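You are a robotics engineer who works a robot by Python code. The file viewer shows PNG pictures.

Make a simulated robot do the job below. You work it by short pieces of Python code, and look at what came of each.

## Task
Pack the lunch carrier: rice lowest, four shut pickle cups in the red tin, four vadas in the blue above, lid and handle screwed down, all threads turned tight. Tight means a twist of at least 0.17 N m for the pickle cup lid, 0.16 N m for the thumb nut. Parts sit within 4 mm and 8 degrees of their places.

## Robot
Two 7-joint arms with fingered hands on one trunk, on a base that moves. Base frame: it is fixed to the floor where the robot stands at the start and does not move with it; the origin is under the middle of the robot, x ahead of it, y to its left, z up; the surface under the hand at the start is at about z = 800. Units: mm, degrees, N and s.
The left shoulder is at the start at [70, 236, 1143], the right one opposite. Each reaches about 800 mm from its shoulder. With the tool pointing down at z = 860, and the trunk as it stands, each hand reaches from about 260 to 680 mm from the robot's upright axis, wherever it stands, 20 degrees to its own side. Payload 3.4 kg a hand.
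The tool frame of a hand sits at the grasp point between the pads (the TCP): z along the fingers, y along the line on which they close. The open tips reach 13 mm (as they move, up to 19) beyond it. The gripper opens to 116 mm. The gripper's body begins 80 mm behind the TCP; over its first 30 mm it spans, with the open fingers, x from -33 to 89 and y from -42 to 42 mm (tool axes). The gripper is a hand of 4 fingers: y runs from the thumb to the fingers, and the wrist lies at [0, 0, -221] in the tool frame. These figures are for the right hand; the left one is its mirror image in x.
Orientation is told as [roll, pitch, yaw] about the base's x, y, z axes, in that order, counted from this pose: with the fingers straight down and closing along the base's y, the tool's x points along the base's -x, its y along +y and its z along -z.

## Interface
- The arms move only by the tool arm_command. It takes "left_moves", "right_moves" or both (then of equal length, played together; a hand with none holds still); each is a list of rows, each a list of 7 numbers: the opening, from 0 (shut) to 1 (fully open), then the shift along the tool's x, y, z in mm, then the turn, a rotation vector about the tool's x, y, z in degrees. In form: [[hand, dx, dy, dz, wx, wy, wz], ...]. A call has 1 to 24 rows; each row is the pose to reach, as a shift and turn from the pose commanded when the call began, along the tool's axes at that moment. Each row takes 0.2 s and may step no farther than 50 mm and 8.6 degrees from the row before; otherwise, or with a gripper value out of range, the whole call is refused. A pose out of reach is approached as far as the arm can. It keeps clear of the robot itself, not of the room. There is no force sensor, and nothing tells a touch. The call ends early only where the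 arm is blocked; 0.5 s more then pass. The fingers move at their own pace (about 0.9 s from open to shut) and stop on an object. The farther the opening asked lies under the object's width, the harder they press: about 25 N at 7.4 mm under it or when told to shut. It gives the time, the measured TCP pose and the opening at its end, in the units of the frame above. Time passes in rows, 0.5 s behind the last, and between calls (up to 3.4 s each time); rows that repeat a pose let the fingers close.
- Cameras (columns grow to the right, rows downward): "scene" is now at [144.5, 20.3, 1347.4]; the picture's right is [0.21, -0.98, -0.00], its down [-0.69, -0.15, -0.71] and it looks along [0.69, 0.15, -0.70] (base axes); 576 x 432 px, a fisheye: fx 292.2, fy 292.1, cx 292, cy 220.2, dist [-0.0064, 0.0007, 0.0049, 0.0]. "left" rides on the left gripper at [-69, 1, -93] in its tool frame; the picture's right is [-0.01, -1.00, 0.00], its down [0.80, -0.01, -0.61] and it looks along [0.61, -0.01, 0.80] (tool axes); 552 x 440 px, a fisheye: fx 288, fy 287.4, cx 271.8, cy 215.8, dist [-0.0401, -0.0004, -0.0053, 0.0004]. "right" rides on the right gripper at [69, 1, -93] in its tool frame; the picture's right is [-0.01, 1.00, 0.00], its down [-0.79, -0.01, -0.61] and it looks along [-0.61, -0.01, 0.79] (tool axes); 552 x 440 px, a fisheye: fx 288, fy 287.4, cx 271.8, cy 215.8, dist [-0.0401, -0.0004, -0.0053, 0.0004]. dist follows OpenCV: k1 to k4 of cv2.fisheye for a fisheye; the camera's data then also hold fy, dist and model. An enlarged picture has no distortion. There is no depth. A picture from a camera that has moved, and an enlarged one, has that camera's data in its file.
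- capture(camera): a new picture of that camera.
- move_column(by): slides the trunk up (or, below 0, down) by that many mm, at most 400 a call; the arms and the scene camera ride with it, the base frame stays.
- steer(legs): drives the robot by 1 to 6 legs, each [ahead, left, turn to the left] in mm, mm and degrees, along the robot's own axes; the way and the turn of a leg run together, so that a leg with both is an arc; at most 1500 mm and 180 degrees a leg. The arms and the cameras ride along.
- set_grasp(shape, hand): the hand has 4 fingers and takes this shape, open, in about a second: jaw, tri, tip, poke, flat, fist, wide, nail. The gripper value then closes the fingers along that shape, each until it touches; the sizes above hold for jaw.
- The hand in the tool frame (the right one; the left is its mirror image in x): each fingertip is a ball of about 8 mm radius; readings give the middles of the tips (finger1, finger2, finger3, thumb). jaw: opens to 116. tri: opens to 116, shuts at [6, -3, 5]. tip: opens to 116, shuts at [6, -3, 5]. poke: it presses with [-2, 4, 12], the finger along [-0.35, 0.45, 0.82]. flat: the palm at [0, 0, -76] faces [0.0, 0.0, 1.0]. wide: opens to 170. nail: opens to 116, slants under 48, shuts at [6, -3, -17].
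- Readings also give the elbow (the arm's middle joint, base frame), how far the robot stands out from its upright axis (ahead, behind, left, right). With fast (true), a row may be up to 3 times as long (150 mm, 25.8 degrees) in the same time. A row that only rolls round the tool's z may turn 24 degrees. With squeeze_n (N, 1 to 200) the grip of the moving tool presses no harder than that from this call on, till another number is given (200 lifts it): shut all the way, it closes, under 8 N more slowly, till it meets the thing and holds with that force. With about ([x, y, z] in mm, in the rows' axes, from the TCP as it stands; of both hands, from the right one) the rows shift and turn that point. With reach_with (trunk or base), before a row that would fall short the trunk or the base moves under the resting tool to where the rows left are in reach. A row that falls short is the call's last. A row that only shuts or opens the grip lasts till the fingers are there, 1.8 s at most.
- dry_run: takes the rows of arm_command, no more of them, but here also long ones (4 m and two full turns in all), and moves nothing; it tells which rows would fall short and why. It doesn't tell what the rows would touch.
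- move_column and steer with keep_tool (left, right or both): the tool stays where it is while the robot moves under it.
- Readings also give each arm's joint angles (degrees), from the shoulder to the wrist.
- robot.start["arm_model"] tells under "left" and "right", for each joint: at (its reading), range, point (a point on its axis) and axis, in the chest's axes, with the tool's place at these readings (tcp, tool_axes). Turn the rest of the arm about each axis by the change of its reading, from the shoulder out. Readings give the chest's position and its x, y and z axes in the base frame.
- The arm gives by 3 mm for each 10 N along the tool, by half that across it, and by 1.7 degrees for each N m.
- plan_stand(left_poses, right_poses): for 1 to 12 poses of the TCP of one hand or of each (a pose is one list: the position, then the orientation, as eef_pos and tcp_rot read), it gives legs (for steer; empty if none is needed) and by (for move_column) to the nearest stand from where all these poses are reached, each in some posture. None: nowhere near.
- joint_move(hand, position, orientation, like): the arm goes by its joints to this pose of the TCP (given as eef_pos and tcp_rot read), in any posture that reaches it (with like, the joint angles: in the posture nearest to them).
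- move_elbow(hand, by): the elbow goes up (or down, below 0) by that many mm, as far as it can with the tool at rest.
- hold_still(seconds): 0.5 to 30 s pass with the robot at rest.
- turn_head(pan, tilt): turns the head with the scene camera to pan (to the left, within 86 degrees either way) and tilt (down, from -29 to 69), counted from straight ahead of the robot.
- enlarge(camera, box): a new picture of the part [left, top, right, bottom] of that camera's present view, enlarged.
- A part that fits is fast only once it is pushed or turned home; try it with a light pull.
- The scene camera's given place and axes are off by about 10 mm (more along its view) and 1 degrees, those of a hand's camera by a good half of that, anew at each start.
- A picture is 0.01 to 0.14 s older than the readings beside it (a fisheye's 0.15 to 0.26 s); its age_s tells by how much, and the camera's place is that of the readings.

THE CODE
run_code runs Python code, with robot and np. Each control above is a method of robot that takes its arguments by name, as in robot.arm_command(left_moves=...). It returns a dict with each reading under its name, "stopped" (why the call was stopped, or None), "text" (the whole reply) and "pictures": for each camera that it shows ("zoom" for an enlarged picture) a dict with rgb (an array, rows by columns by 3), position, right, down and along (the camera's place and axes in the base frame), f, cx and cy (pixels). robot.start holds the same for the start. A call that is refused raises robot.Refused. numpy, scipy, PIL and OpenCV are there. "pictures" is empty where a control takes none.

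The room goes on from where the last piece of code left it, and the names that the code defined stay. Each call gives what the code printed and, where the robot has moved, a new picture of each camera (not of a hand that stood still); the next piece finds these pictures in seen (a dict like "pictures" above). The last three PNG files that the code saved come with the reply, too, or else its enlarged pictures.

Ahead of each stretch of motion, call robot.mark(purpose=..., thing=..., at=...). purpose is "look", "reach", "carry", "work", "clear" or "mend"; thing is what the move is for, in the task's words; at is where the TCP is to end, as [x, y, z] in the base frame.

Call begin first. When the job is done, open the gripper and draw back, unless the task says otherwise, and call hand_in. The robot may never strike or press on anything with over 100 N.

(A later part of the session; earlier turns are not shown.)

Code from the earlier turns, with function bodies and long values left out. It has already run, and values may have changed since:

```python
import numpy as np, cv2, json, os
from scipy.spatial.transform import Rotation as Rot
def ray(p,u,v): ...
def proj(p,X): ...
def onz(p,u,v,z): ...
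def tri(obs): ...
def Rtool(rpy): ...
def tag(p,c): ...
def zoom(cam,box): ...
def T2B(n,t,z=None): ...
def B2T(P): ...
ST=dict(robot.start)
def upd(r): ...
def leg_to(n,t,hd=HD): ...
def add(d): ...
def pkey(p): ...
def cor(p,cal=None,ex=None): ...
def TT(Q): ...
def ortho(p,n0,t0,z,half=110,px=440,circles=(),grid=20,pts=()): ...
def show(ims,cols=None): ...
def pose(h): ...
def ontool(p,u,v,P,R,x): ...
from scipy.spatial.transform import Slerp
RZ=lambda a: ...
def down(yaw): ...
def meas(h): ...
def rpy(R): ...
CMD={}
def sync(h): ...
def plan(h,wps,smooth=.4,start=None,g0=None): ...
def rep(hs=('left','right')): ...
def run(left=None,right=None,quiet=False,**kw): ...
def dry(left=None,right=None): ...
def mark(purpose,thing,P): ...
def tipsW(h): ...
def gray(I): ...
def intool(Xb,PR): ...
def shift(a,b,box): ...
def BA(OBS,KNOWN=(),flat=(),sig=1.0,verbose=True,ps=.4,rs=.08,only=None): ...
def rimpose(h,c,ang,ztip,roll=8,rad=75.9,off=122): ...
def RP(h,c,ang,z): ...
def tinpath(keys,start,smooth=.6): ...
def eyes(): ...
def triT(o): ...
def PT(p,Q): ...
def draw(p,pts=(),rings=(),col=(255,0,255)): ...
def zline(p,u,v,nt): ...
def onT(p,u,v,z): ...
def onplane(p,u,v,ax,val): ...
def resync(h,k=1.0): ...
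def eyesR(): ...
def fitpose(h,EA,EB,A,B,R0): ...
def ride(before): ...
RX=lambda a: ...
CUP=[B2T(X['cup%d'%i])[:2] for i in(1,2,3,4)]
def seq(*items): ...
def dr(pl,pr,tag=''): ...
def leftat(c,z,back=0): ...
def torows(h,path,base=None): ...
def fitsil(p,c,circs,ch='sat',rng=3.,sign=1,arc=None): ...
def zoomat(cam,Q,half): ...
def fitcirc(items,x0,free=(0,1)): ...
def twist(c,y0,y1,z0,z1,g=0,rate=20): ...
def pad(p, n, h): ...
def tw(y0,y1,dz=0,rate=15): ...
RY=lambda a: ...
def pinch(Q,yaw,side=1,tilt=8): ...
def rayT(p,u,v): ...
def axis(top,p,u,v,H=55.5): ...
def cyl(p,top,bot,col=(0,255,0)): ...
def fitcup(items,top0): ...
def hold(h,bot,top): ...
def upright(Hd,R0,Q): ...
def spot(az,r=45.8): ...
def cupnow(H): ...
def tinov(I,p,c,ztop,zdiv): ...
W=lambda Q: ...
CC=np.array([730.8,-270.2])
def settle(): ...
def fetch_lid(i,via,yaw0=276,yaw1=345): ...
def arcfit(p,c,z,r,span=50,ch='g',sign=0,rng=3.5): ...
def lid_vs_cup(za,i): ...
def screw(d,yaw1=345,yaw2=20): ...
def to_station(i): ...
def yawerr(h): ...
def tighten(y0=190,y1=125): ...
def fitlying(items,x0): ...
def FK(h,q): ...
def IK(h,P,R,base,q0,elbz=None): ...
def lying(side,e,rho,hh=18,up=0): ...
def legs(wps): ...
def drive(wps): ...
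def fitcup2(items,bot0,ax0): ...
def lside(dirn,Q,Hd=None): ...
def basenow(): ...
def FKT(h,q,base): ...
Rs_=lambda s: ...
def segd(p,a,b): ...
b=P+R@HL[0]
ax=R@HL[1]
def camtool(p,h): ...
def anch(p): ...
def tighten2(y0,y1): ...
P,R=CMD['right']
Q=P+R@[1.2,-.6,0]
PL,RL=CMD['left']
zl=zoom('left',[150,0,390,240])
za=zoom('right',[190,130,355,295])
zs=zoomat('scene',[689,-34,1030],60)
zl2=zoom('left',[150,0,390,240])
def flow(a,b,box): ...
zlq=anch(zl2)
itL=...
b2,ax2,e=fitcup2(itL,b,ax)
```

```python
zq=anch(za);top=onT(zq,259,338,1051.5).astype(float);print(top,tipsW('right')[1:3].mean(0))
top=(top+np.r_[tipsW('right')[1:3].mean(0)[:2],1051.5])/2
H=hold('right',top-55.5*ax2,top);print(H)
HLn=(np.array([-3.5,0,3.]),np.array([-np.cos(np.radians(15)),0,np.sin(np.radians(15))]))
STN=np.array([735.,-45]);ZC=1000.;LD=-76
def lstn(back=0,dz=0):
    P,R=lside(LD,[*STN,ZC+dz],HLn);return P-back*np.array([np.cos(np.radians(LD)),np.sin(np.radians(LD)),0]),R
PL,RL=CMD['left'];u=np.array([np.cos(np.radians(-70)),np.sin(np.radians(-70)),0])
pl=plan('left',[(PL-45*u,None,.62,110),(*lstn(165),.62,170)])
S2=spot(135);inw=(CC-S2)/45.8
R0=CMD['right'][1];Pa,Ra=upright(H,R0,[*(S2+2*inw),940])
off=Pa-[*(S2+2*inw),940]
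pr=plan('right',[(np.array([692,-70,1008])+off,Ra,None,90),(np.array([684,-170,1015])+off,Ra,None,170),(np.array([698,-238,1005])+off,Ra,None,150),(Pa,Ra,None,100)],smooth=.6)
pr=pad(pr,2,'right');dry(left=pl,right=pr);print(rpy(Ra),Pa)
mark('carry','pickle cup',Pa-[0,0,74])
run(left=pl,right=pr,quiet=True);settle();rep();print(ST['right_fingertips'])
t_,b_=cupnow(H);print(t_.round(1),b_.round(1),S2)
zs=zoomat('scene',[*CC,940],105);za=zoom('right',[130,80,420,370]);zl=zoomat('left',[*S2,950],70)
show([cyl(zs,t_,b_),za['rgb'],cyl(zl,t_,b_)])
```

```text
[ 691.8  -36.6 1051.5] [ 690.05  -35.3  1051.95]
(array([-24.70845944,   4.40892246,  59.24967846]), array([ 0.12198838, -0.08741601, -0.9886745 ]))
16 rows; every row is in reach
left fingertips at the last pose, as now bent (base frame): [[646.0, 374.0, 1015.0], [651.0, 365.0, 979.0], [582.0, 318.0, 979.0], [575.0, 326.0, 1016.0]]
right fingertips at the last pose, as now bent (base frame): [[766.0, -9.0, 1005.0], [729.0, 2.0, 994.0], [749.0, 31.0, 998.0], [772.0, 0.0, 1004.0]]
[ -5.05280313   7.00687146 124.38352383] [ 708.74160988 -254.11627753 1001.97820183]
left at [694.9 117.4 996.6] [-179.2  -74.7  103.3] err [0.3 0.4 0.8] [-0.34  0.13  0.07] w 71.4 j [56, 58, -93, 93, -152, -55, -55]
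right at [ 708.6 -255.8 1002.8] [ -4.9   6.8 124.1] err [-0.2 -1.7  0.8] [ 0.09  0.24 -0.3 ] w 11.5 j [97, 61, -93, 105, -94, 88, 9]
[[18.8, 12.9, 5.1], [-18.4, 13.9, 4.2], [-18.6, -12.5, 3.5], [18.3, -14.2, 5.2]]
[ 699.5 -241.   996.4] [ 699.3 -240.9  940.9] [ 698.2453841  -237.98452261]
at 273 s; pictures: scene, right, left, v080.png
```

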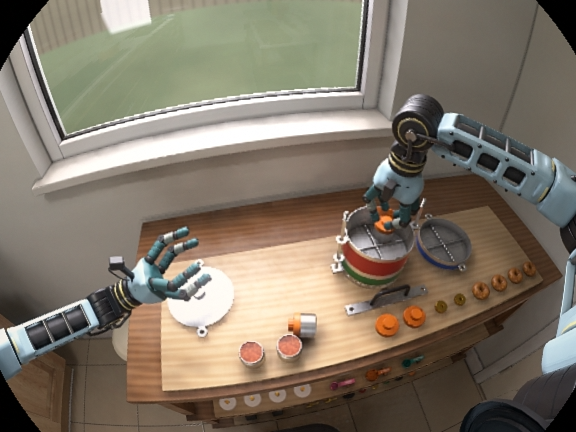

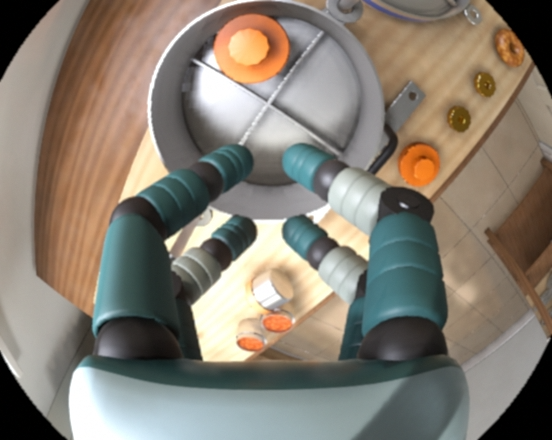

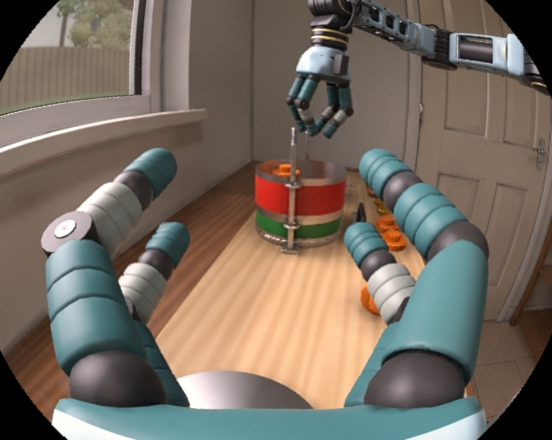

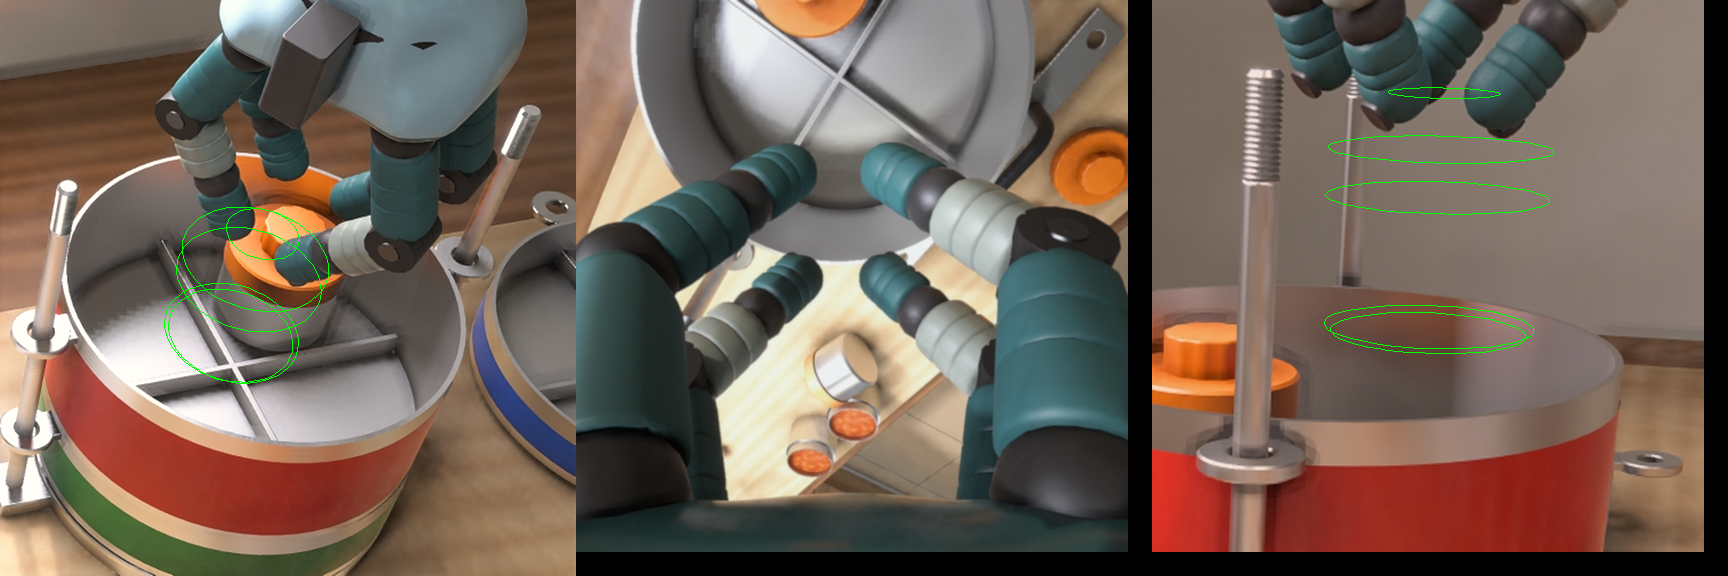

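```python
zs=zoomat('scene',[580,-20,825],95);zr=zoom('right',[215,255,325,365])
show([draw(zs,rings=[([*CUP[2],850],23),([*CUP[3],850],23),([*CUP[2],809],24),([*CUP[3],809],24)]),zs['rgb'],zr['rgb']])
```

```text
at 273 s; pictures: v081.png
```

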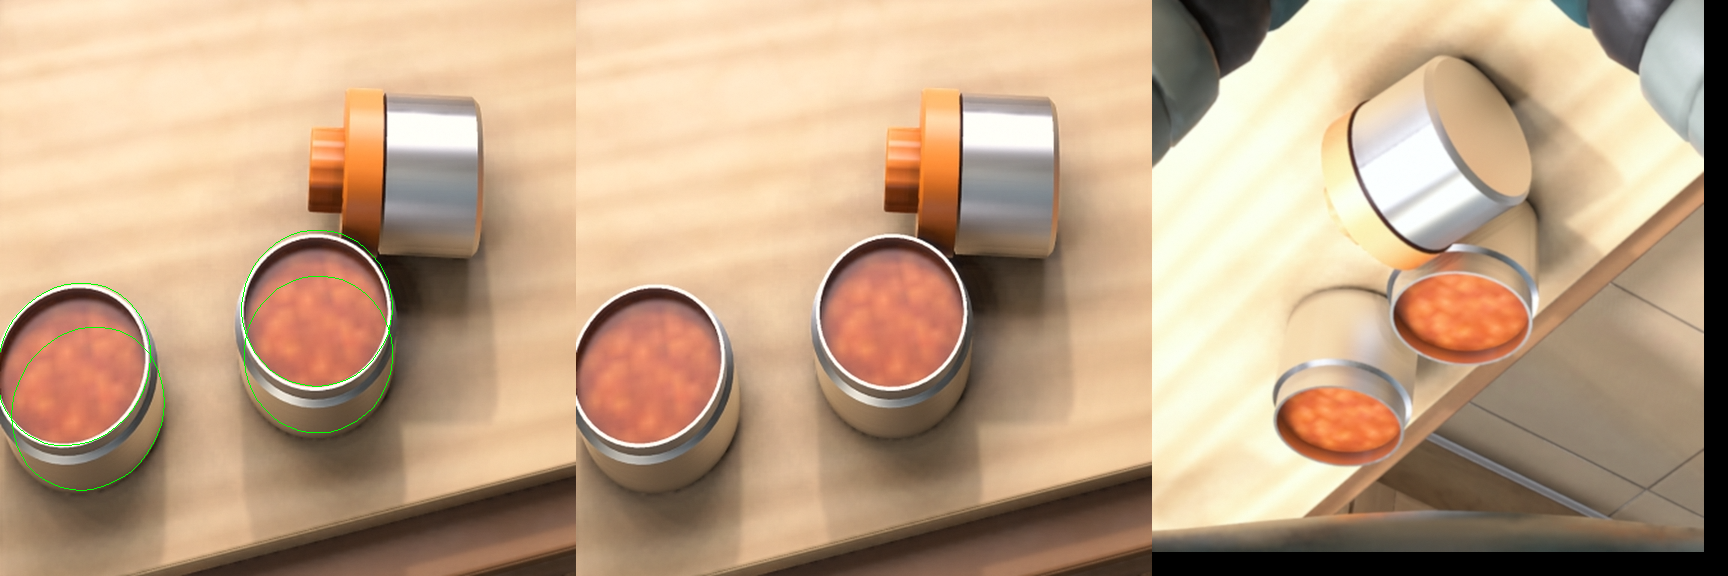

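```python
sides=[(zs,[(392,93),(474,97),(388,255),(468,258)],25),(zs,[(350,88),(381,89)],26),(zs,[(314,128),(340,128),(313,211),(338,212)],12.5)]
itS=[(zs,[(385,130),(384,170),(382,215)],32,26,1),(zs,[(308,170)],55,12.5,1),(zs,[(345,130),(344,170)],43,26,1),(zs,[(479,130),(479,177),(477,220)],1.5,25,1)]
itR=[(zr,[(293,57),(272,100),(378,170),(365,200),(318,175),(345,88)],.7,24.3,0),(zr,[(200,135),(240,215),(300,251)],32,26,1)]
b0=np.array([605,-70,834.]);a0=np.array([0,1,.03]);a0/=np.linalg.norm(a0)
b2,ax2,e=fitcup2(itS,b0,a0);print('scene',b2.round(1),ax2.round(3),e)
b3,ax3,e=fitcup2(itS+itR,b0,a0);print('both',b3.round(1),ax3.round(3),e)
print('cup4 scene',fitcirc([(zs,[(317,234),(242,312),(393,312),(317,389)],0,22.6)],[555,-27,850]),'right',fitcirc([(zr,[(238,313),(380,318),(310,365),(310,269)],0,22.6)],[555,-27,850]))
show([cyl(zs,b3+55.5*ax3,b3),cyl(zr,b3+55.5*ax3,b3)])
```

```text
scene [587.6 -87.  839.2] [0.239 0.97  0.047] [ 2.1  1.7  1.7 -0.3 -3.4 -3.2  1.1  0.2 -0.  -1.1 -1.5 -0.6 -1.7 -1.3
 -0.5  1.3  3.5  1.5  1.3]
both [590.4 -87.1 833.1] [0.226 0.972 0.07 ] [ 2.2  1.4  1.5 -0.3 -3.7 -3.9  2.7  1.3  1.3  1.  -6.8  4.3 -1.3 -3.5
 -1.1  2.9  9.3 -0.3 -0.  -0.8  1.4  0.9  0.   0.7  2.   4.2  2.2  2.1]
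cup4 scene (array([553.77, -27.08, 850.  ]), np.float64(0.45)) right (array([556.42, -27.33, 850.  ]), np.float64(0.81))
at 273 s; pictures: v082.png
```

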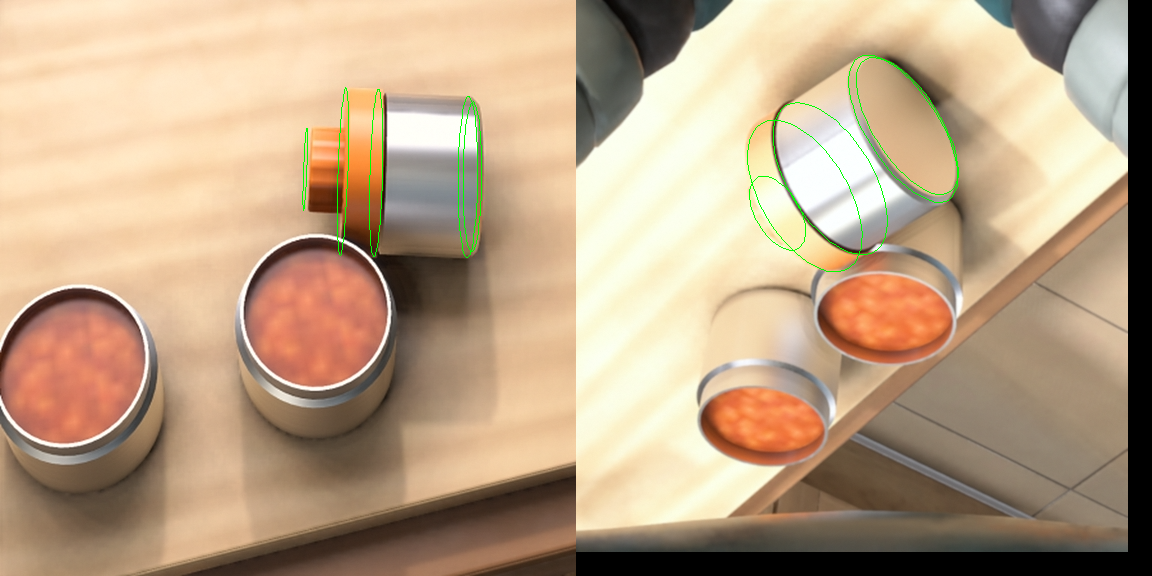

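```python
FAX=np.array([.232,.973,0]);FAX/=np.linalg.norm(FAX);FB=np.array([590.2,-87,834.4]);FYAW=np.degrees(np.arctan2(FAX[1],FAX[0]))
bs=basenow();qa=np.array(ST['left_joint angles'])
PG,RG=lying(-1,80,-7,hh=13);PH,_=lying(-1,80,-7,hh=13,up=50)
qg=IK('left',PH,RG,bs,[75,45,-95,100,-90,70,45]);print(PG,PH,qg)
Rs_=lambda s:FKT('left',qa+(qg[0]-qa)*s,bs)[1]
for s in np.linspace(0,1,6): print(FKT('left',qa+(qg[0]-qa)*s,bs)[0].round(0),Rs_(s)[:,2].round(2))
wl=[([700,70,975],Rs_(.2),.6,200),([690,20,950],Rs_(.4),.6,200),([660,-30,935],Rs_(.6),.58,200),([625,-70,925],Rs_(.8),.56,200),(PH+[3,0,12],RG,.55,150),(PH,RG,.55,60)]
pl=plan('left',wl,smooth=.5)
HP=np.array([[x,y,z] for x in(-30,30) for y,z in((-45,17),(45,17),(-72,-40),(72,-40))]+[[-91,0,-93],[-70,0,-70],[60,0,-105],[60,0,-140]],float)
q=qa.copy()
for p,r,g in pl:
    q,e,el,wr=IK('left',p,r,bs,q);W=p+HP@r.T
    print(p.round(0),q.astype(int).tolist(),e,'low %d'%W[:,2].min(),'tmin %d'%W[:,1].min(),'wrist',wr)
dry(left=pl)
```

```text
[588.84362109 -93.38706931 835.7193728 ] [ 592.66711476 -103.22454081  884.59273007] (array([  82.,  -21., -101.,   57.,  -89.,   91.,   66.]), np.float64(0.0), array([ 529.,  142., 1158.]), array([ 610., -147., 1101.]))
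[ 693.  120. 1000.] [ 0.24 -0.94  0.27]
[783.  39. 948.] [ 0.46 -0.89 -0.02]
[812. -33. 894.] [ 0.51 -0.77 -0.39]
[778. -88. 853.] [ 0.37 -0.56 -0.74]
[ 695. -112.  846.] [ 0.13 -0.24 -0.96]
[ 593. -103.  882.] [-0.08  0.19 -0.98]
[695. 115. 995.] [45, 57, -79, 93, -161, -51, -48] 0.0 low 901 tmin 80 wrist [640. 322. 940.]
[696. 109. 992.] [45, 57, -80, 96, -159, -47, -46] 0.0 low 903 tmin 73 wrist [632. 315. 943.]
[697. 100. 988.] [46, 58, -81, 100, -155, -40, -43] 0.0 low 906 tmin 63 wrist [621. 304. 950.]
[698.  90. 984.] [47, 59, -83, 104, -150, -33, -41] 0.0 low 911 tmin 51 wrist [611. 292. 959.]
[699.  80. 979.] [50, 59, -85, 108, -144, -26, -40] 0.0 low 917 tmin 40 wrist [603. 279. 969.]
[699.  69. 975.] [53, 59, -88, 111, -133, -19, -43] 0.0 low 910 tmin 29 wrist [595. 265. 980.]
[698.  59. 970.] [57, 59, -91, 114, -114, -13, -55] 0.0 low 904 tmin 17 wrist [588. 250. 991.]
[696.  49. 964.] [60, 57, -94, 117, -78, -10, -82] 0.0 low 899 tmin 5 wrist [ 582.  235. 1003.]
[694.  38. 959.] [64, 56, -97, 119, -37, -11, -114] 0.0 low 896 tmin -6 wrist [ 578.  219. 1015.]
[691.  28. 954.] [68, 53, -99, 120, -9, -15, -132] 0.0 low 894 tmin -18 wrist [ 576.  202. 1028.]
[687.  17. 950.] [71, 50, -101, 121, 7, -21, -139] 0.0 low 893 tmin -31 wrist [ 574.  184. 1041.]
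[682.   7. 946.] [75, 47, -102, 121, 19, -27, -140] 0.0 low 892 tmin -43 wrist [ 572.  165. 1055.]
[675.  -4. 943.] [77, 43, -102, 121, 28, -34, -139] 0.0 low 891 tmin -55 wrist [ 571.  144. 1070.]
[669. -15. 939.] [80, 39, -101, 120, 37, -39, -137] 0.0 low 891 tmin -67 wrist [ 572.  123. 1083.]
[662. -26. 936.] [82, 34, -101, 118, 46, -44, -134] 0.0 low 892 tmin -79 wrist [ 575.  101. 1095.]
[655. -36. 934.] [83, 29, -100, 115, 53, -50, -131] 0.0 low 890 tmin -89 wrist [ 577.   78. 1107.]
[647. -45. 931.] [85, 24, -99, 112, 60, -56, -128] 0.0 low 890 tmin -99 wrist [ 580.   52. 1119.]
[639. -54. 929.] [86, 18, -98, 107, 67, -62, -125] 0.0 low 891 tmin -108 wrist [ 584.   25. 1128.]
[631. -64. 926.] [86, 13, -97, 102, 73, -66, -122] 0.0 low 892 tmin -116 wrist [ 5.900e+02 -1.000e+00  1.135e+03]
[623. -72. 922.] [87, 7, -97, 95, 79, -72, -119] 0.0 low 892 tmin -125 wrist [ 595.  -30. 1137.]
[615. -81. 916.] [86, 0, -97, 88, 82, -77, -117] 0.0 low 892 tmin -135 wrist [ 598.  -61. 1136.]
[608. -89. 909.] [86, -7, -98, 78, 86, -83, -115] 0.0 low 889 tmin -147 wrist [ 602.  -94. 1130.]
[601. -97. 901.] [85, -14, -99, 68, 89, -88, -114] 0.0 low 878 tmin -170 wrist [ 607. -123. 1121.]
[ 596. -102.  893.] [83, -19, -100, 60, 91, -91, -114] 0.0 low 866 tmin -183 wrist [ 610. -141. 1110.]
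[ 593. -103.  887.] [83, -21, -101, 57, 91, -91, -114] 0.0 low 859 tmin -187 wrist [ 610. -147. 1103.]
[ 593. -103.  885.] [82, -21, -101, 57, 91, -91, -114] 0.0 low 857 tmin -187 wrist [ 610. -147. 1101.]
26 rows; every row is in reach
left fingertips at the last pose, as now bent (base frame): [[546.0, 122.0, 890.0], [549.0, 84.0, 883.0], [635.0, 95.0, 872.0], [632.0, 132.0, 879.0]]
at 273 s; pictures: scene
```

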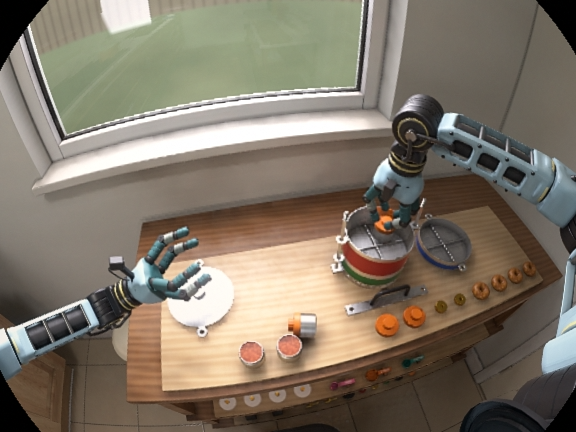

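```python
_plan=plan
def plan(*a,**k): return [(p,r,round(g,3)) for p,r,g in _plan(*a,**k)]
PH,_=lying(-1,80,-7,hh=13,up=42)
pr=plan('right',[([655,-235,1000],down(112),.3,170),([608,-150,950],RZ(12)@RG,.5,200),(PH+[2,-3,14],RG,.55,150),(PH,RG,.55,60)],smooth=.5)
dry(right=pr);print(IK('right',PG,RG,bs,ST['right_joint angles']))
mark('mend','pickle cup',PG)
run(right=pr,quiet=True);settle();rep(['right'])
za=zoom('right',[150,80,400,330]);zs=zoomat('scene',[585,-65,850],70)
zq=anch(za);t0=FB+55.5*(FAX+[0,0,.03])
show([cyl(zq,t0,FB),za['rgb'],cyl(zs,t0,FB)])
```

```text
12 rows; every row is in reach
right fingertips at the last pose, as now bent (base frame): [[578.0, 90.0, 871.0], [575.0, 127.0, 879.0], [602.0, 130.0, 875.0], [606.0, 94.0, 868.0]]
(array([  73.,   50.,  -98.,  115., -100.,   68.,   79.]), np.float64(0.0), array([ 468., -397., 1134.]), array([ 606., -137., 1052.]))
right at [ 591.5 -103.   877.5] [ 7.4 -9.9 75. ] err [-0.5 -1.3  0.7] [ 0.05  0.29 -0.31] w 62.6 j [84, 53, -101, 119, -92, 69, 79]
at 276 s; pictures: scene, right, v083.png
```

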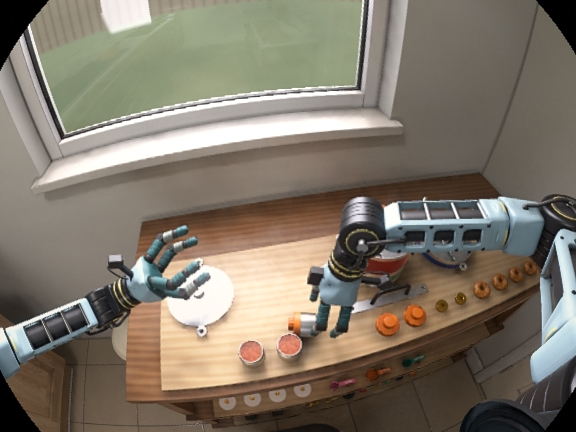

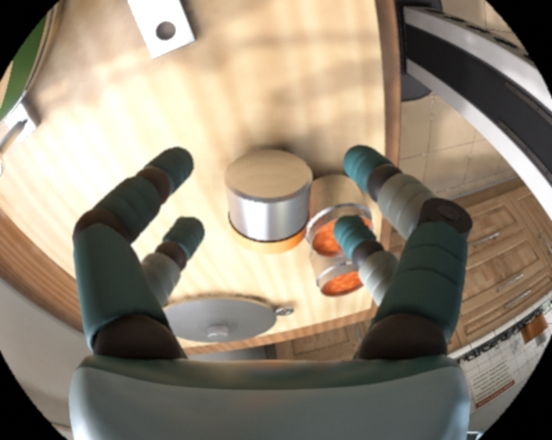

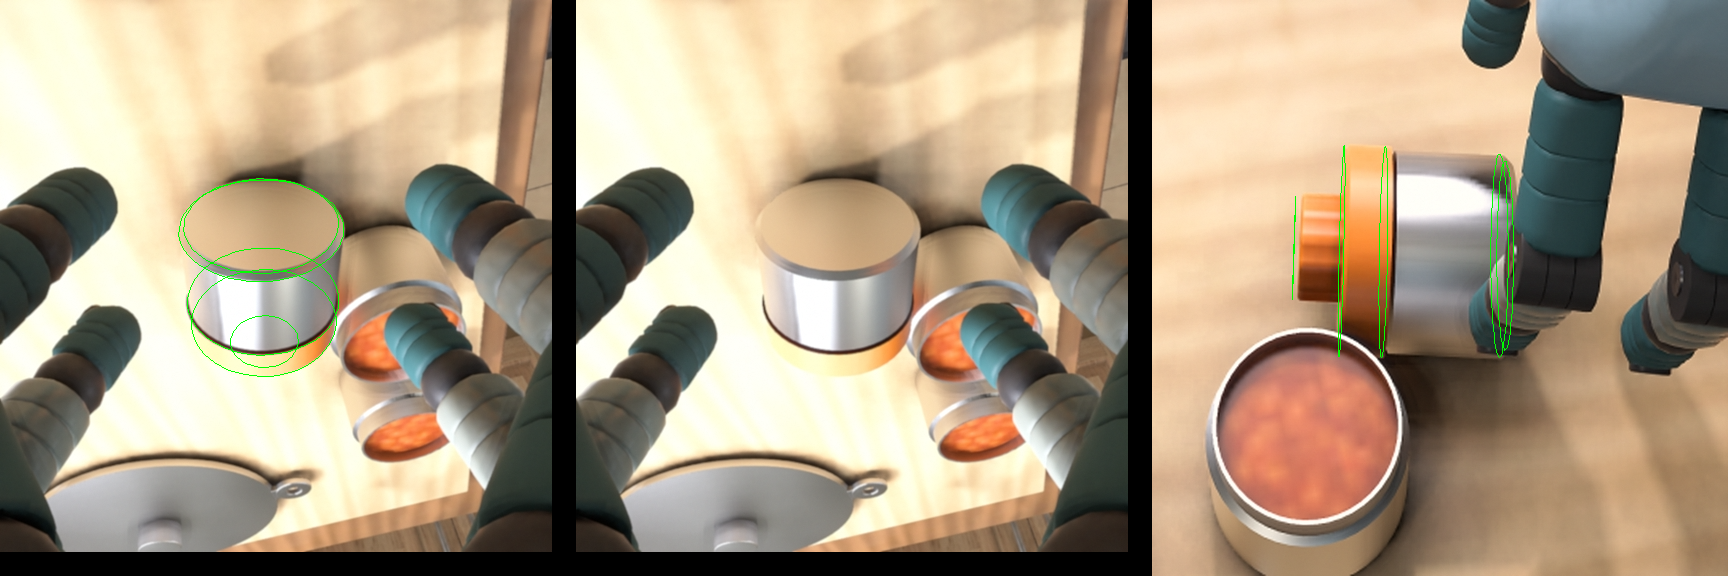

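```python
resync('right',.6);PG,_=lying(-1,80,-7,hh=13.5,up=-.5)
mark('mend','pickle cup',PG)
pr=plan('right',[(PG-12*RG[:,2],RG,.54,60),(PG,RG,.53,35)],smooth=.3)
run(right=pr+[(PG,RG,.42),(PG,RG,.3),(PG,RG,.3),(PG,RG,.3)]);print(ST['right_fingertips'])
za=zoom('right',[170,130,370,330]);zs=zoomat('scene',[585,-65,850],70);show([za['rgb'],zs['rgb']])
```

```text
right at [589.2 -91.3 836.9] [  7.4 -10.   75. ] err [0.3 1.5 1.7] [ 0.15  0.26 -0.31] w 36.2 j [79, 49, -104, 116, -97, 65, 80]
[[19.2, 24.1, 4.3], [-18.2, 30.3, 6.3], [-19.1, -30.5, 6.7], [18.4, -25.9, 4.9]]
at 280 s; pictures: scene, right, v084.png
```

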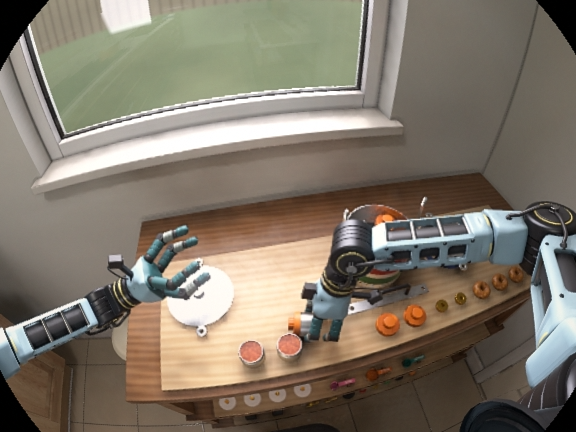

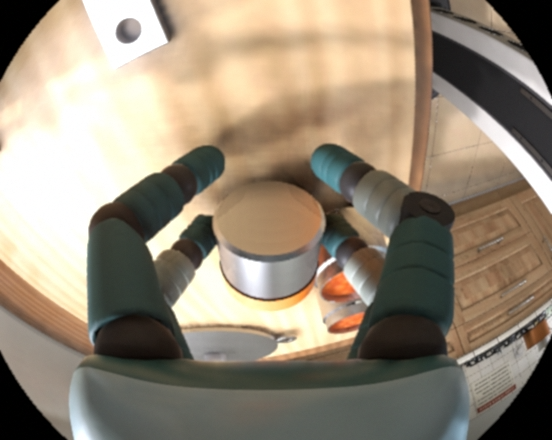

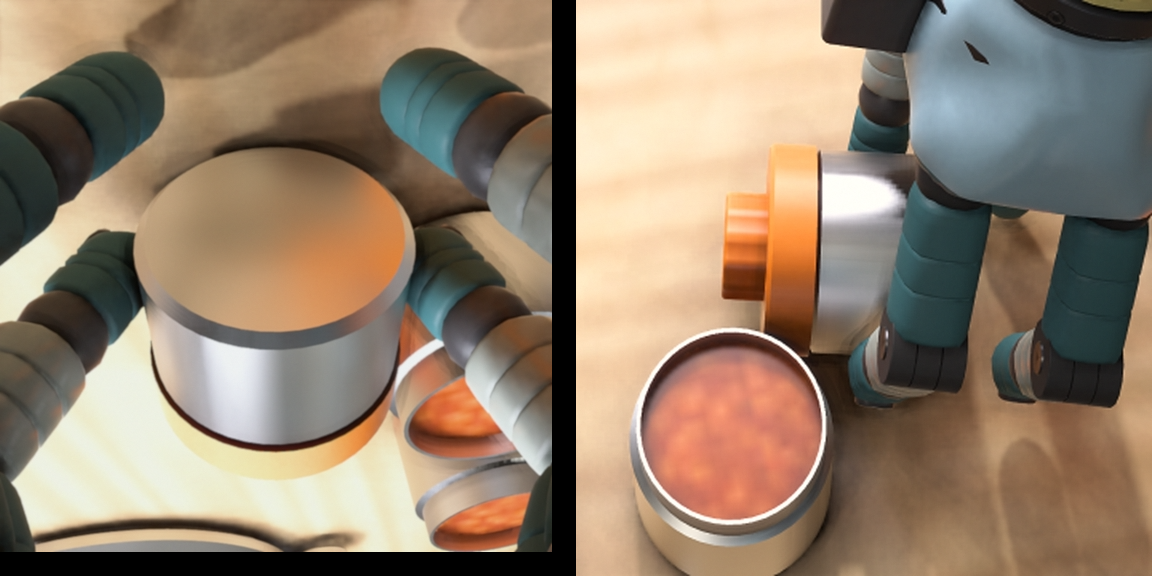

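```python
H=hold('right',FB,FB+55.5*(FAX+[0,0,.03]))
def axv(az,el): return np.array([np.cos(np.radians(az))*np.cos(np.radians(el)),np.sin(np.radians(az))*np.cos(np.radians(el)),np.sin(np.radians(el))])
def align(R0,a_tool,A):
    w=R0@a_tool;ax=np.cross(w,A);s=np.linalg.norm(ax);return Rot.from_rotvec(ax/max(s,1e-9)*np.arctan2(s,w@A)).as_matrix()@R0
AH=axv(100,30);BH=np.array([625.,-45,945])
RH=align(down(100)@RY(0),H[1],AH);PHo=BH-RH@H[0];print(PHo,RH.round(2))
P,R=CMD['right']
pr=plan('right',[(P+[5,-2,14],None,None,45),(P+[16,8,55],align(R,H[1],axv(83,8)),None,100),(PHo,RH,None,110)],smooth=.5)
RLh=align(RZ(-80)@RY(-60)@down(0),np.array([0,0,1.]),-AH);print(RLh.round(2))
pl=plan('left',[(BH+AH*150+[10,0,0],Slerp([0,1],Rot.from_matrix([CMD['left'][1],RLh]))(.75).as_matrix(),.55,150),(BH+AH*112,RLh,.5,80)],smooth=.5)
pl=pad(pl,max(0,len(pr)-len(pl)),'left')
dry(left=pl,right=pr)
print(IK('right',PHo,RH,bs,ST['right_joint angles']),'cam',PHo+RH@[80,0,-93],IK('left',BH+AH*45,RLh,bs,[60,40,-95,100,-100,30,-90]))
```

```text
[625.59627276 -50.00844754 945.11253629] [[ 0.13 -0.99 -0.11]
 [-0.77 -0.17  0.61]
 [-0.62  0.01 -0.78]]
[[-0.09  0.98  0.15]
 [ 0.49  0.17 -0.85]
 [-0.87 -0.   -0.5 ]]
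10 rows; every row is in reach
left fingertips at the last pose, as now bent (base frame): [[597.0, 267.0, 1015.0], [588.0, 284.0, 982.0], [513.0, 240.0, 983.0], [522.0, 224.0, 1016.0]]
right fingertips at the last pose, as now bent (base frame): [[589.0, 147.0, 930.0], [570.0, 171.0, 953.0], [622.0, 201.0, 953.0], [633.0, 173.0, 930.0]]
(array([ 81.,  56., -94., 111., -67.,  57.,  34.]), np.float64(0.0), array([ 455., -415., 1167.]), array([ 650., -186., 1119.])) cam [ 645.94459646 -168.74520923  968.27559195] (array([  77.,   51.,  -99.,  122.,  -94.,   19., -106.]), np.float64(0.0), array([ 481.,  460., 1147.]), array([ 585.,  182., 1078.]))
at 280 s; pictures: scene
```

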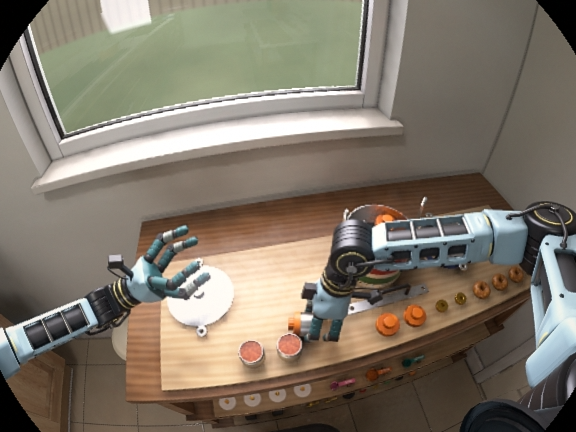

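```python
mark('mend','pickle cup',PHo)
run(left=pl,right=pr,quiet=True);settle();rep();print(ST['right_fingertips'])
t_,b_=cupnow(H);zl=zoomat('left',t_,45);za=zoom('right',[170,130,370,330]);zs=zoomat('scene',t_,75)
zlq=anch(zl);show([cyl(zlq,t_,b_),za['rgb'],cyl(zs,t_,b_)])
```

```text
left at [ 608.8   51.2 1002. ] [ -0.7 -60.3 -79.5] err [0.7 0.7 1. ] [-0.36  0.29 -0.11] w 57.5 j [126, 50, -146, 130, -153, -11, -31]
right at [627.5 -49.6 944.7] [  0.4 -38.5  99.2] err [ 1.9  0.4 -0.4] [ 0.1  -0.08 -0.2 ] w 36.6 j [78, 56, -89, 111, -69, 59, 36]
[[19.2, 24.1, 4.3], [-19.0, 30.3, 4.9], [-18.9, -29.4, 5.6], [18.4, -25.9, 4.9]]
at 283 s; pictures: scene, right, left, v085.png
```

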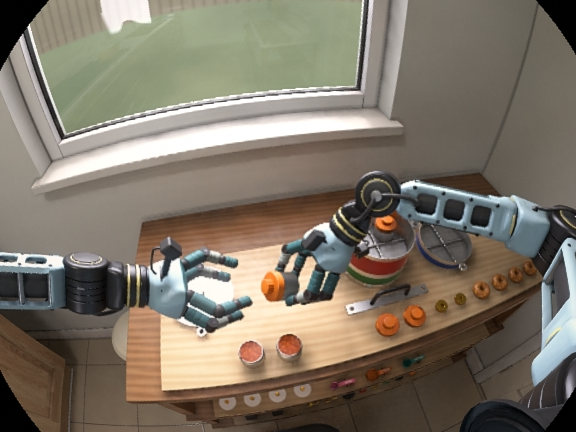

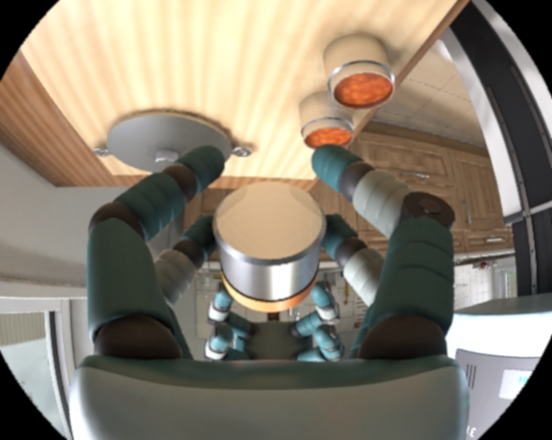

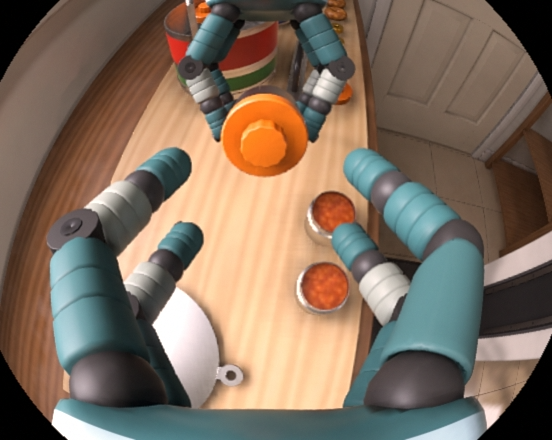

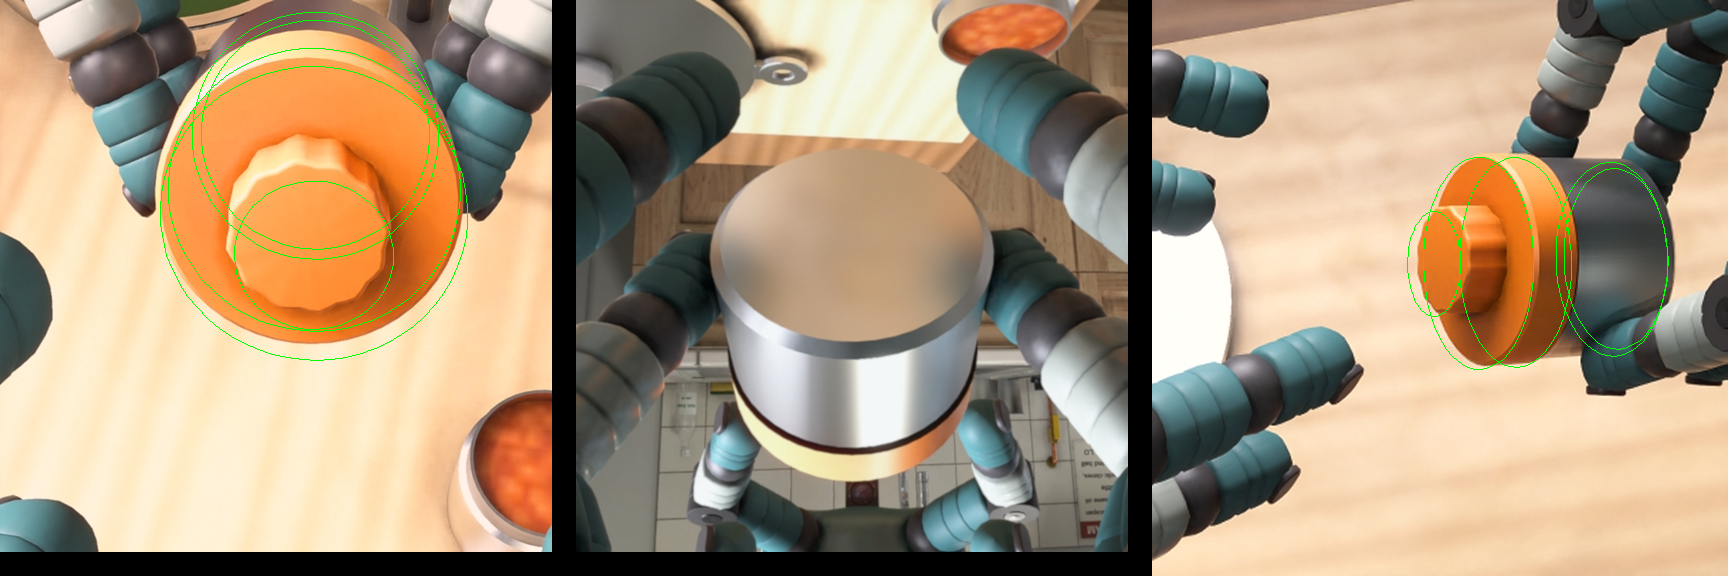

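```python
sides=[]
itL=[(zlq,[(312,166),(312,308),(227,236),(390,238)],55.3,12.5,0),(zlq,[(312,343),(160,195),(461,195),(312,57)],44,25.1,0),(zlq,[(312,30)],32,25.8,0),(zlq,[(312,-3)][:0],1.5,25,0)]
a0=(t_-b_)/55.5
from scipy.optimize import least_squares
def fitfix(items,b0,a0):
    a=np.linspace(0,2*np.pi,720);e1=np.cross(a0,[0.3,0.5,.8]);e1/=np.linalg.norm(e1);e2=np.cross(a0,e1);U=np.outer(np.cos(a),e1)+np.outer(np.sin(a),e2)
    def res(x):
        out=[]
        for p,pts,hh,r,_ in items:
            uv=PT(p,x+hh*a0+r*U)
            for q in pts:
                i=np.linalg.norm(uv-q,axis=1).argmin();tn=uv[(i+1)%719]-uv[i-1 if i else 718];tn/=np.linalg.norm(tn);w=np.array(q)-uv[i];out.append(tn[0]*w[1]-tn[1]*w[0])
        return out
    s=least_squares(res,b0);return s.x,s.fun.round(1)
bf,e=fitfix(itL,b_,a0);P,R=meas('left');print(bf.round(1),b_.round(1),e,'in left tool',(R.T@(bf+44*a0-P)).round(1),(R.T@(b_+44*a0-P)).round(1),(R.T@a0).round(3))
```

```text
[628.  -46.6 946.3] [626.9 -44.6 944.6] [-3.1 -3.2  3.5  2.  -0.9 -0.3  1.6 -1.7  1.2] in left tool [-1.3  2.3 70.1] [ 1.3  1.6 69.1] [-0.007 -0.003 -1.   ]
at 283 s; pictures: none, as the robot has not moved
```

```python
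P,R=CMD['left'];Q=P+R@[-1.2,1.3,69.3]
mark('mend','pickle cup',Q)
run(left=plan('left',[(Q-15*R[:,2],None,.49,90),(Q,None,.47,35)]));
zl=zoom('left',[180,100,355,275]);zs=zoomat('scene',t_,60);show([zl['rgb'],zs['rgb']])
```

```text
left at [619.4  -9.9 969.7] [ -0.7 -60.3 -79.5] err [-0.6 -0.9  2.3] [-0.36  0.29 -0.11] w 54.4 j [107, 41, -130, 123, -144, -2, -41]
at 285 s; pictures: scene, left, v086.png
```

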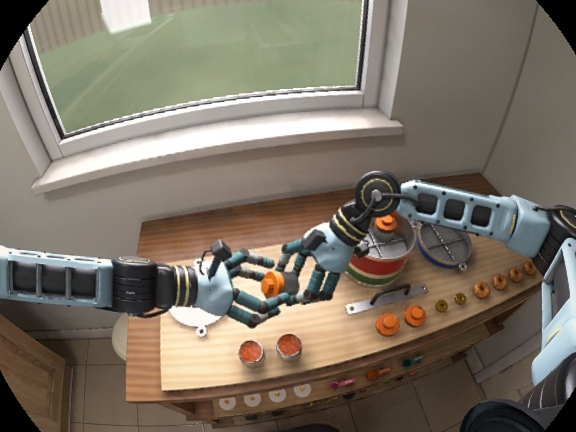

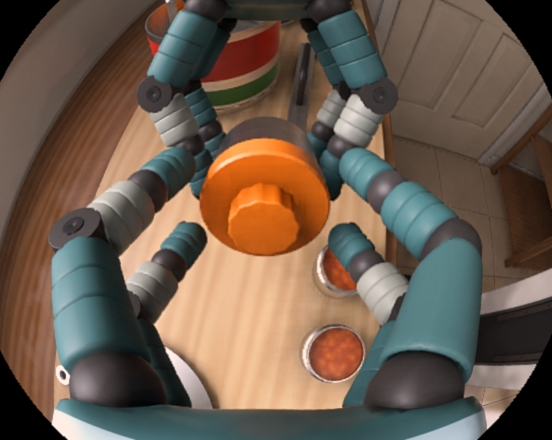

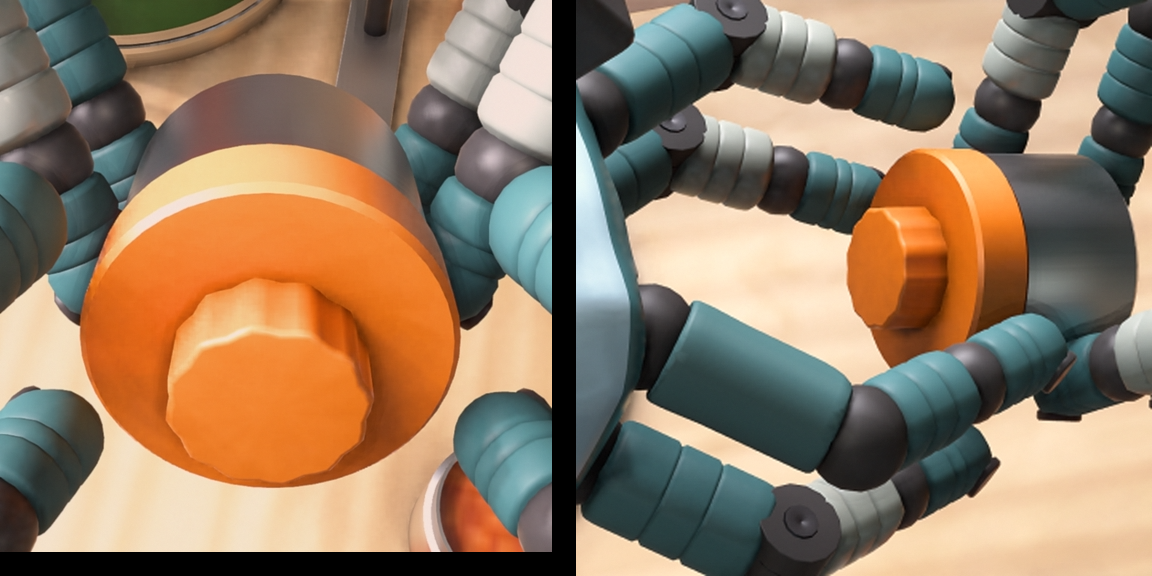

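```python
P,R=CMD['left']
def axerr(h,A):
    return np.degrees(Rot.from_matrix(meas(h)[1]@CMD[h][1].T).as_rotvec())@A
run(left=[(P,R,.3),(P,R,0),(P,R,0)]);print(ST['left_fingertips'])
if not 30<ST['left_width']<42: raise RuntimeError('width')
A=R[:,2];l0,r0=axerr('left',A),axerr('right',A);z0=zoom('left',[180,100,355,275])
mark('work','pickle cup lid',P)
run(left=[(P,R@RZ(a),0) for a in(4,10,14)],quiet=True);settle();rep()
print('left lag %.2f right drag %.2f deg'%(axerr('left',A)-l0,axerr('right',A)-r0));z1=zoom('left',[180,100,355,275]);show([z0['rgb'],z1['rgb']])
```

```text
left at [619.6  -8.1 969. ] [ -0.7 -60.3 -79.5] err [-0.4  0.8  1.6] [-0.36  0.29 -0.11] w 36.2 j [107, 41, -130, 122, -144, -2, -41]
[[-19.2, 26.6, 4.2], [19.1, 23.8, 4.0], [18.8, -23.5, 3.9], [-18.6, -25.1, 4.3]]
left at [620.8  -8.3 967.9] [  21.6  -57.5 -105.3] err [0.9 0.7 0.5] [-0.15  0.68  0.25] w 36.2 j [106, 42, -130, 123, -150, -1, -48]
right at [627.7 -48.2 944.8] [ -0.2 -38.5  99.2] err [ 2.1  1.8 -0.3] [ 0.18 -0.55 -0.57] w 36.2 j [78, 56, -89, 112, -70, 58, 36]
left lag -0.48 right drag 0.64 deg
at 288 s; pictures: scene, left, v087.png
```

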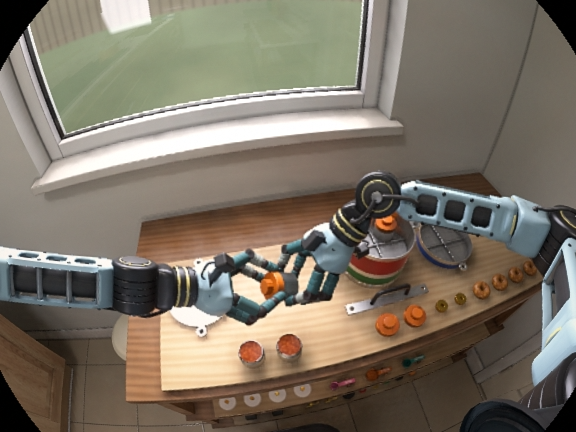

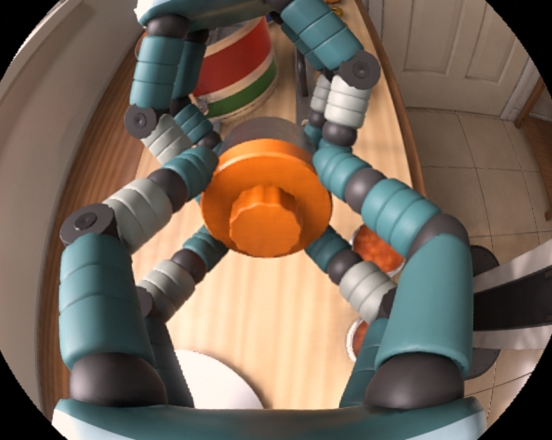

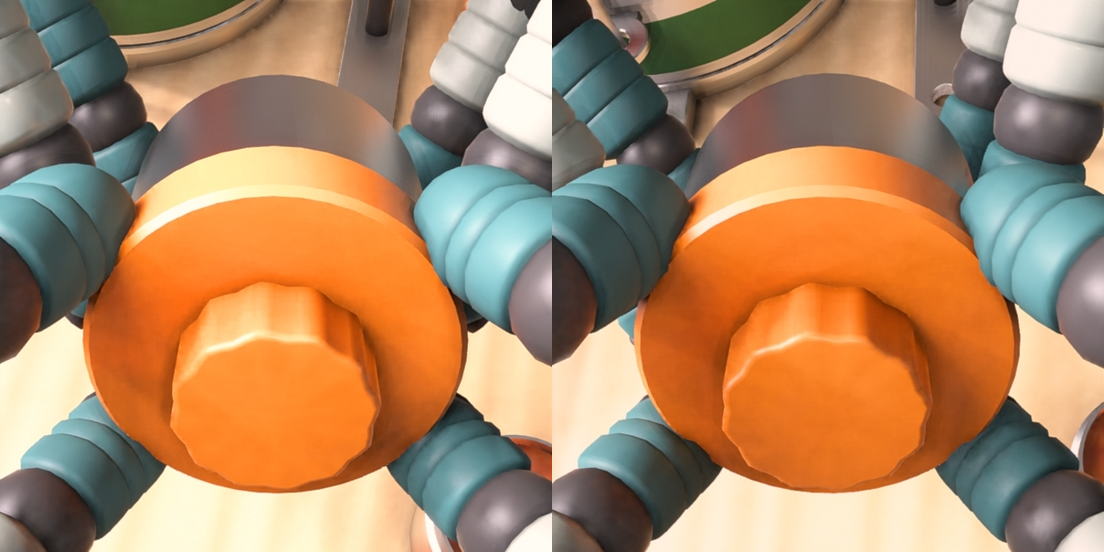

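```python
P,R=CMD['right']
pr=[(P,R,.5),(P,R,.6)]+plan('right',[(P-70*R[:,2],None,.6,130),([625,-190,1060],down(115),.4,200),([625,-225,1070],down(125),.3,120)],g0=.6)
PLc,RLc=CMD['left'];SET=np.array([690.,-50])
Rv=align(RLc,np.array([0,0,1.]),np.array([0,0,-1.]));print(rpy(Rv));sl=Slerp([0,1],Rot.from_matrix([RLc,Rv]))
pl=plan('left',[([665,-25,935],sl(.6).as_matrix(),0,120),([*SET,885],Rv,0,100),([*SET,862],Rv,0,60)],smooth=.5)
pl=pad(pl,7,'left');dry(left=pl,right=pr);print(IK('left',[*SET,854],Rv,bs,[85,30,-100,100,-90,70,-140]))
```

```text
[  0.   0. -94.]
19 rows; left hand would fall short: row 12, 13, 14, 15, 16, 17, 18, 19 (row 12: joint 3, 5 at its end (1 is at the shoulder); short by 9.0 mm and 5.0 degrees; another posture of the arm reaches the last pose; with reach_with the robot looks for a place from which the rows are in reach)
left fingertips at the last pose, as now bent (base frame): [[693.0, 180.0, 859.0], [682.0, 216.0, 859.0], [637.0, 203.0, 859.0], [646.0, 166.0, 860.0]]
right fingertips at the last pose, as now bent (base frame): [[666.0, -27.0, 1065.0], [632.0, -9.0, 1065.0], [666.0, 39.0, 1065.0], [694.0, 16.0, 1065.0]]
(array([  80.,   -5., -100.,   61.,  -94.,   77., -116.]), np.float64(0.0), array([ 553.,  213., 1146.]), array([ 690.,  -50., 1075.]))
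at 288 s; pictures: scene
```

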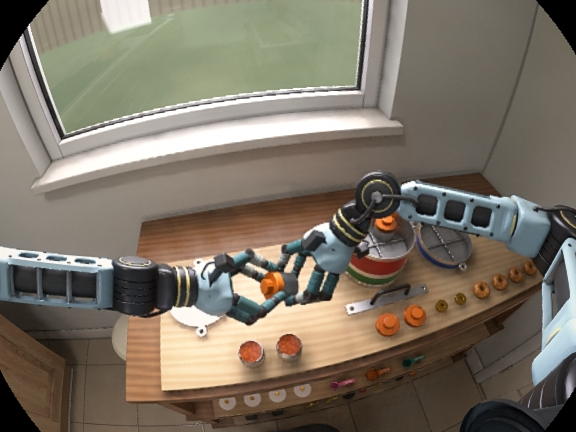

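```python
qa=np.array(ST['left_joint angles']);SET=np.array([690.,-30])
def jpath(h,qa,qg,Pg,Rg,n):
    P0,R0=CMD[h];a=FKT(h,qa,bs);g=FKT(h,qg,bs);out=[]
    for s in np.linspace(0,1,n+1)[1:]:
        p,r,_=FKT(h,qa+(qg-qa)*s,bs);e0=Rot.from_matrix(R0@a[1].T).as_rotvec();e1=Rot.from_matrix(Rg@g[1].T).as_rotvec()
        out.append((p+(1-s)*(P0-a[0])+s*(Pg-g[0]),Rot.from_rotvec((1-s)*e0+s*e1).as_matrix()@r))
    return out
for yaw in(-94,-70):
    Rv=down(yaw);qg=IK('left',[*SET,900],Rv,bs,[85,30,-100,100,-90,70,-140]);print(qg)
    jp=jpath('left',qa,qg[0],np.array([*SET,900]),Rv,6)
    for p,r in jp: print(p.round(0),r[:,2].round(2))
    pl=plan('left',[(p,r,0,150) for p,r in jp]+[([*SET,862],Rv,0,60)],smooth=.5);dry(left=pl)
```

```text
(array([  85.,    1.,  -97.,   70.,  -92.,   81., -114.]), np.float64(0.0), array([ 561.,  242., 1169.]), array([ 690.,  -30., 1121.]))
[692. -12. 951.] [ 0.34 -0.73 -0.59]
[743. -12. 938.] [ 0.46 -0.57 -0.68]
[769. -11. 925.] [ 0.5  -0.39 -0.78]
[768. -12. 912.] [ 0.42 -0.23 -0.88]
[740. -18. 901.] [ 0.25 -0.1  -0.96]
[690. -30. 900.] [-0. -0. -1.]
17 rows; every row is in reach
left fingertips at the last pose, as now bent (base frame): [[686.0, 198.0, 859.0], [675.0, 235.0, 858.0], [630.0, 222.0, 859.0], [639.0, 185.0, 860.0]]
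(array([ 85.,   1., -97.,  70., -92.,  81., -90.]), np.float64(0.0), array([ 561.,  242., 1169.]), array([ 690.,  -30., 1121.]))
[692. -12. 951.] [ 0.34 -0.73 -0.59]
[743. -12. 938.] [ 0.46 -0.57 -0.68]
[769. -11. 925.] [ 0.5  -0.39 -0.78]
[768. -12. 912.] [ 0.42 -0.23 -0.88]
[740. -18. 901.] [ 0.25 -0.1  -0.96]
[690. -30. 900.] [-0. -0. -1.]
17 rows; every row is in reach
left fingertips at the last pose, as now bent (base frame): [[688.0, 211.0, 859.0], [663.0, 240.0, 858.0], [627.0, 209.0, 859.0], [651.0, 180.0, 860.0]]
at 288 s; pictures: scene
```

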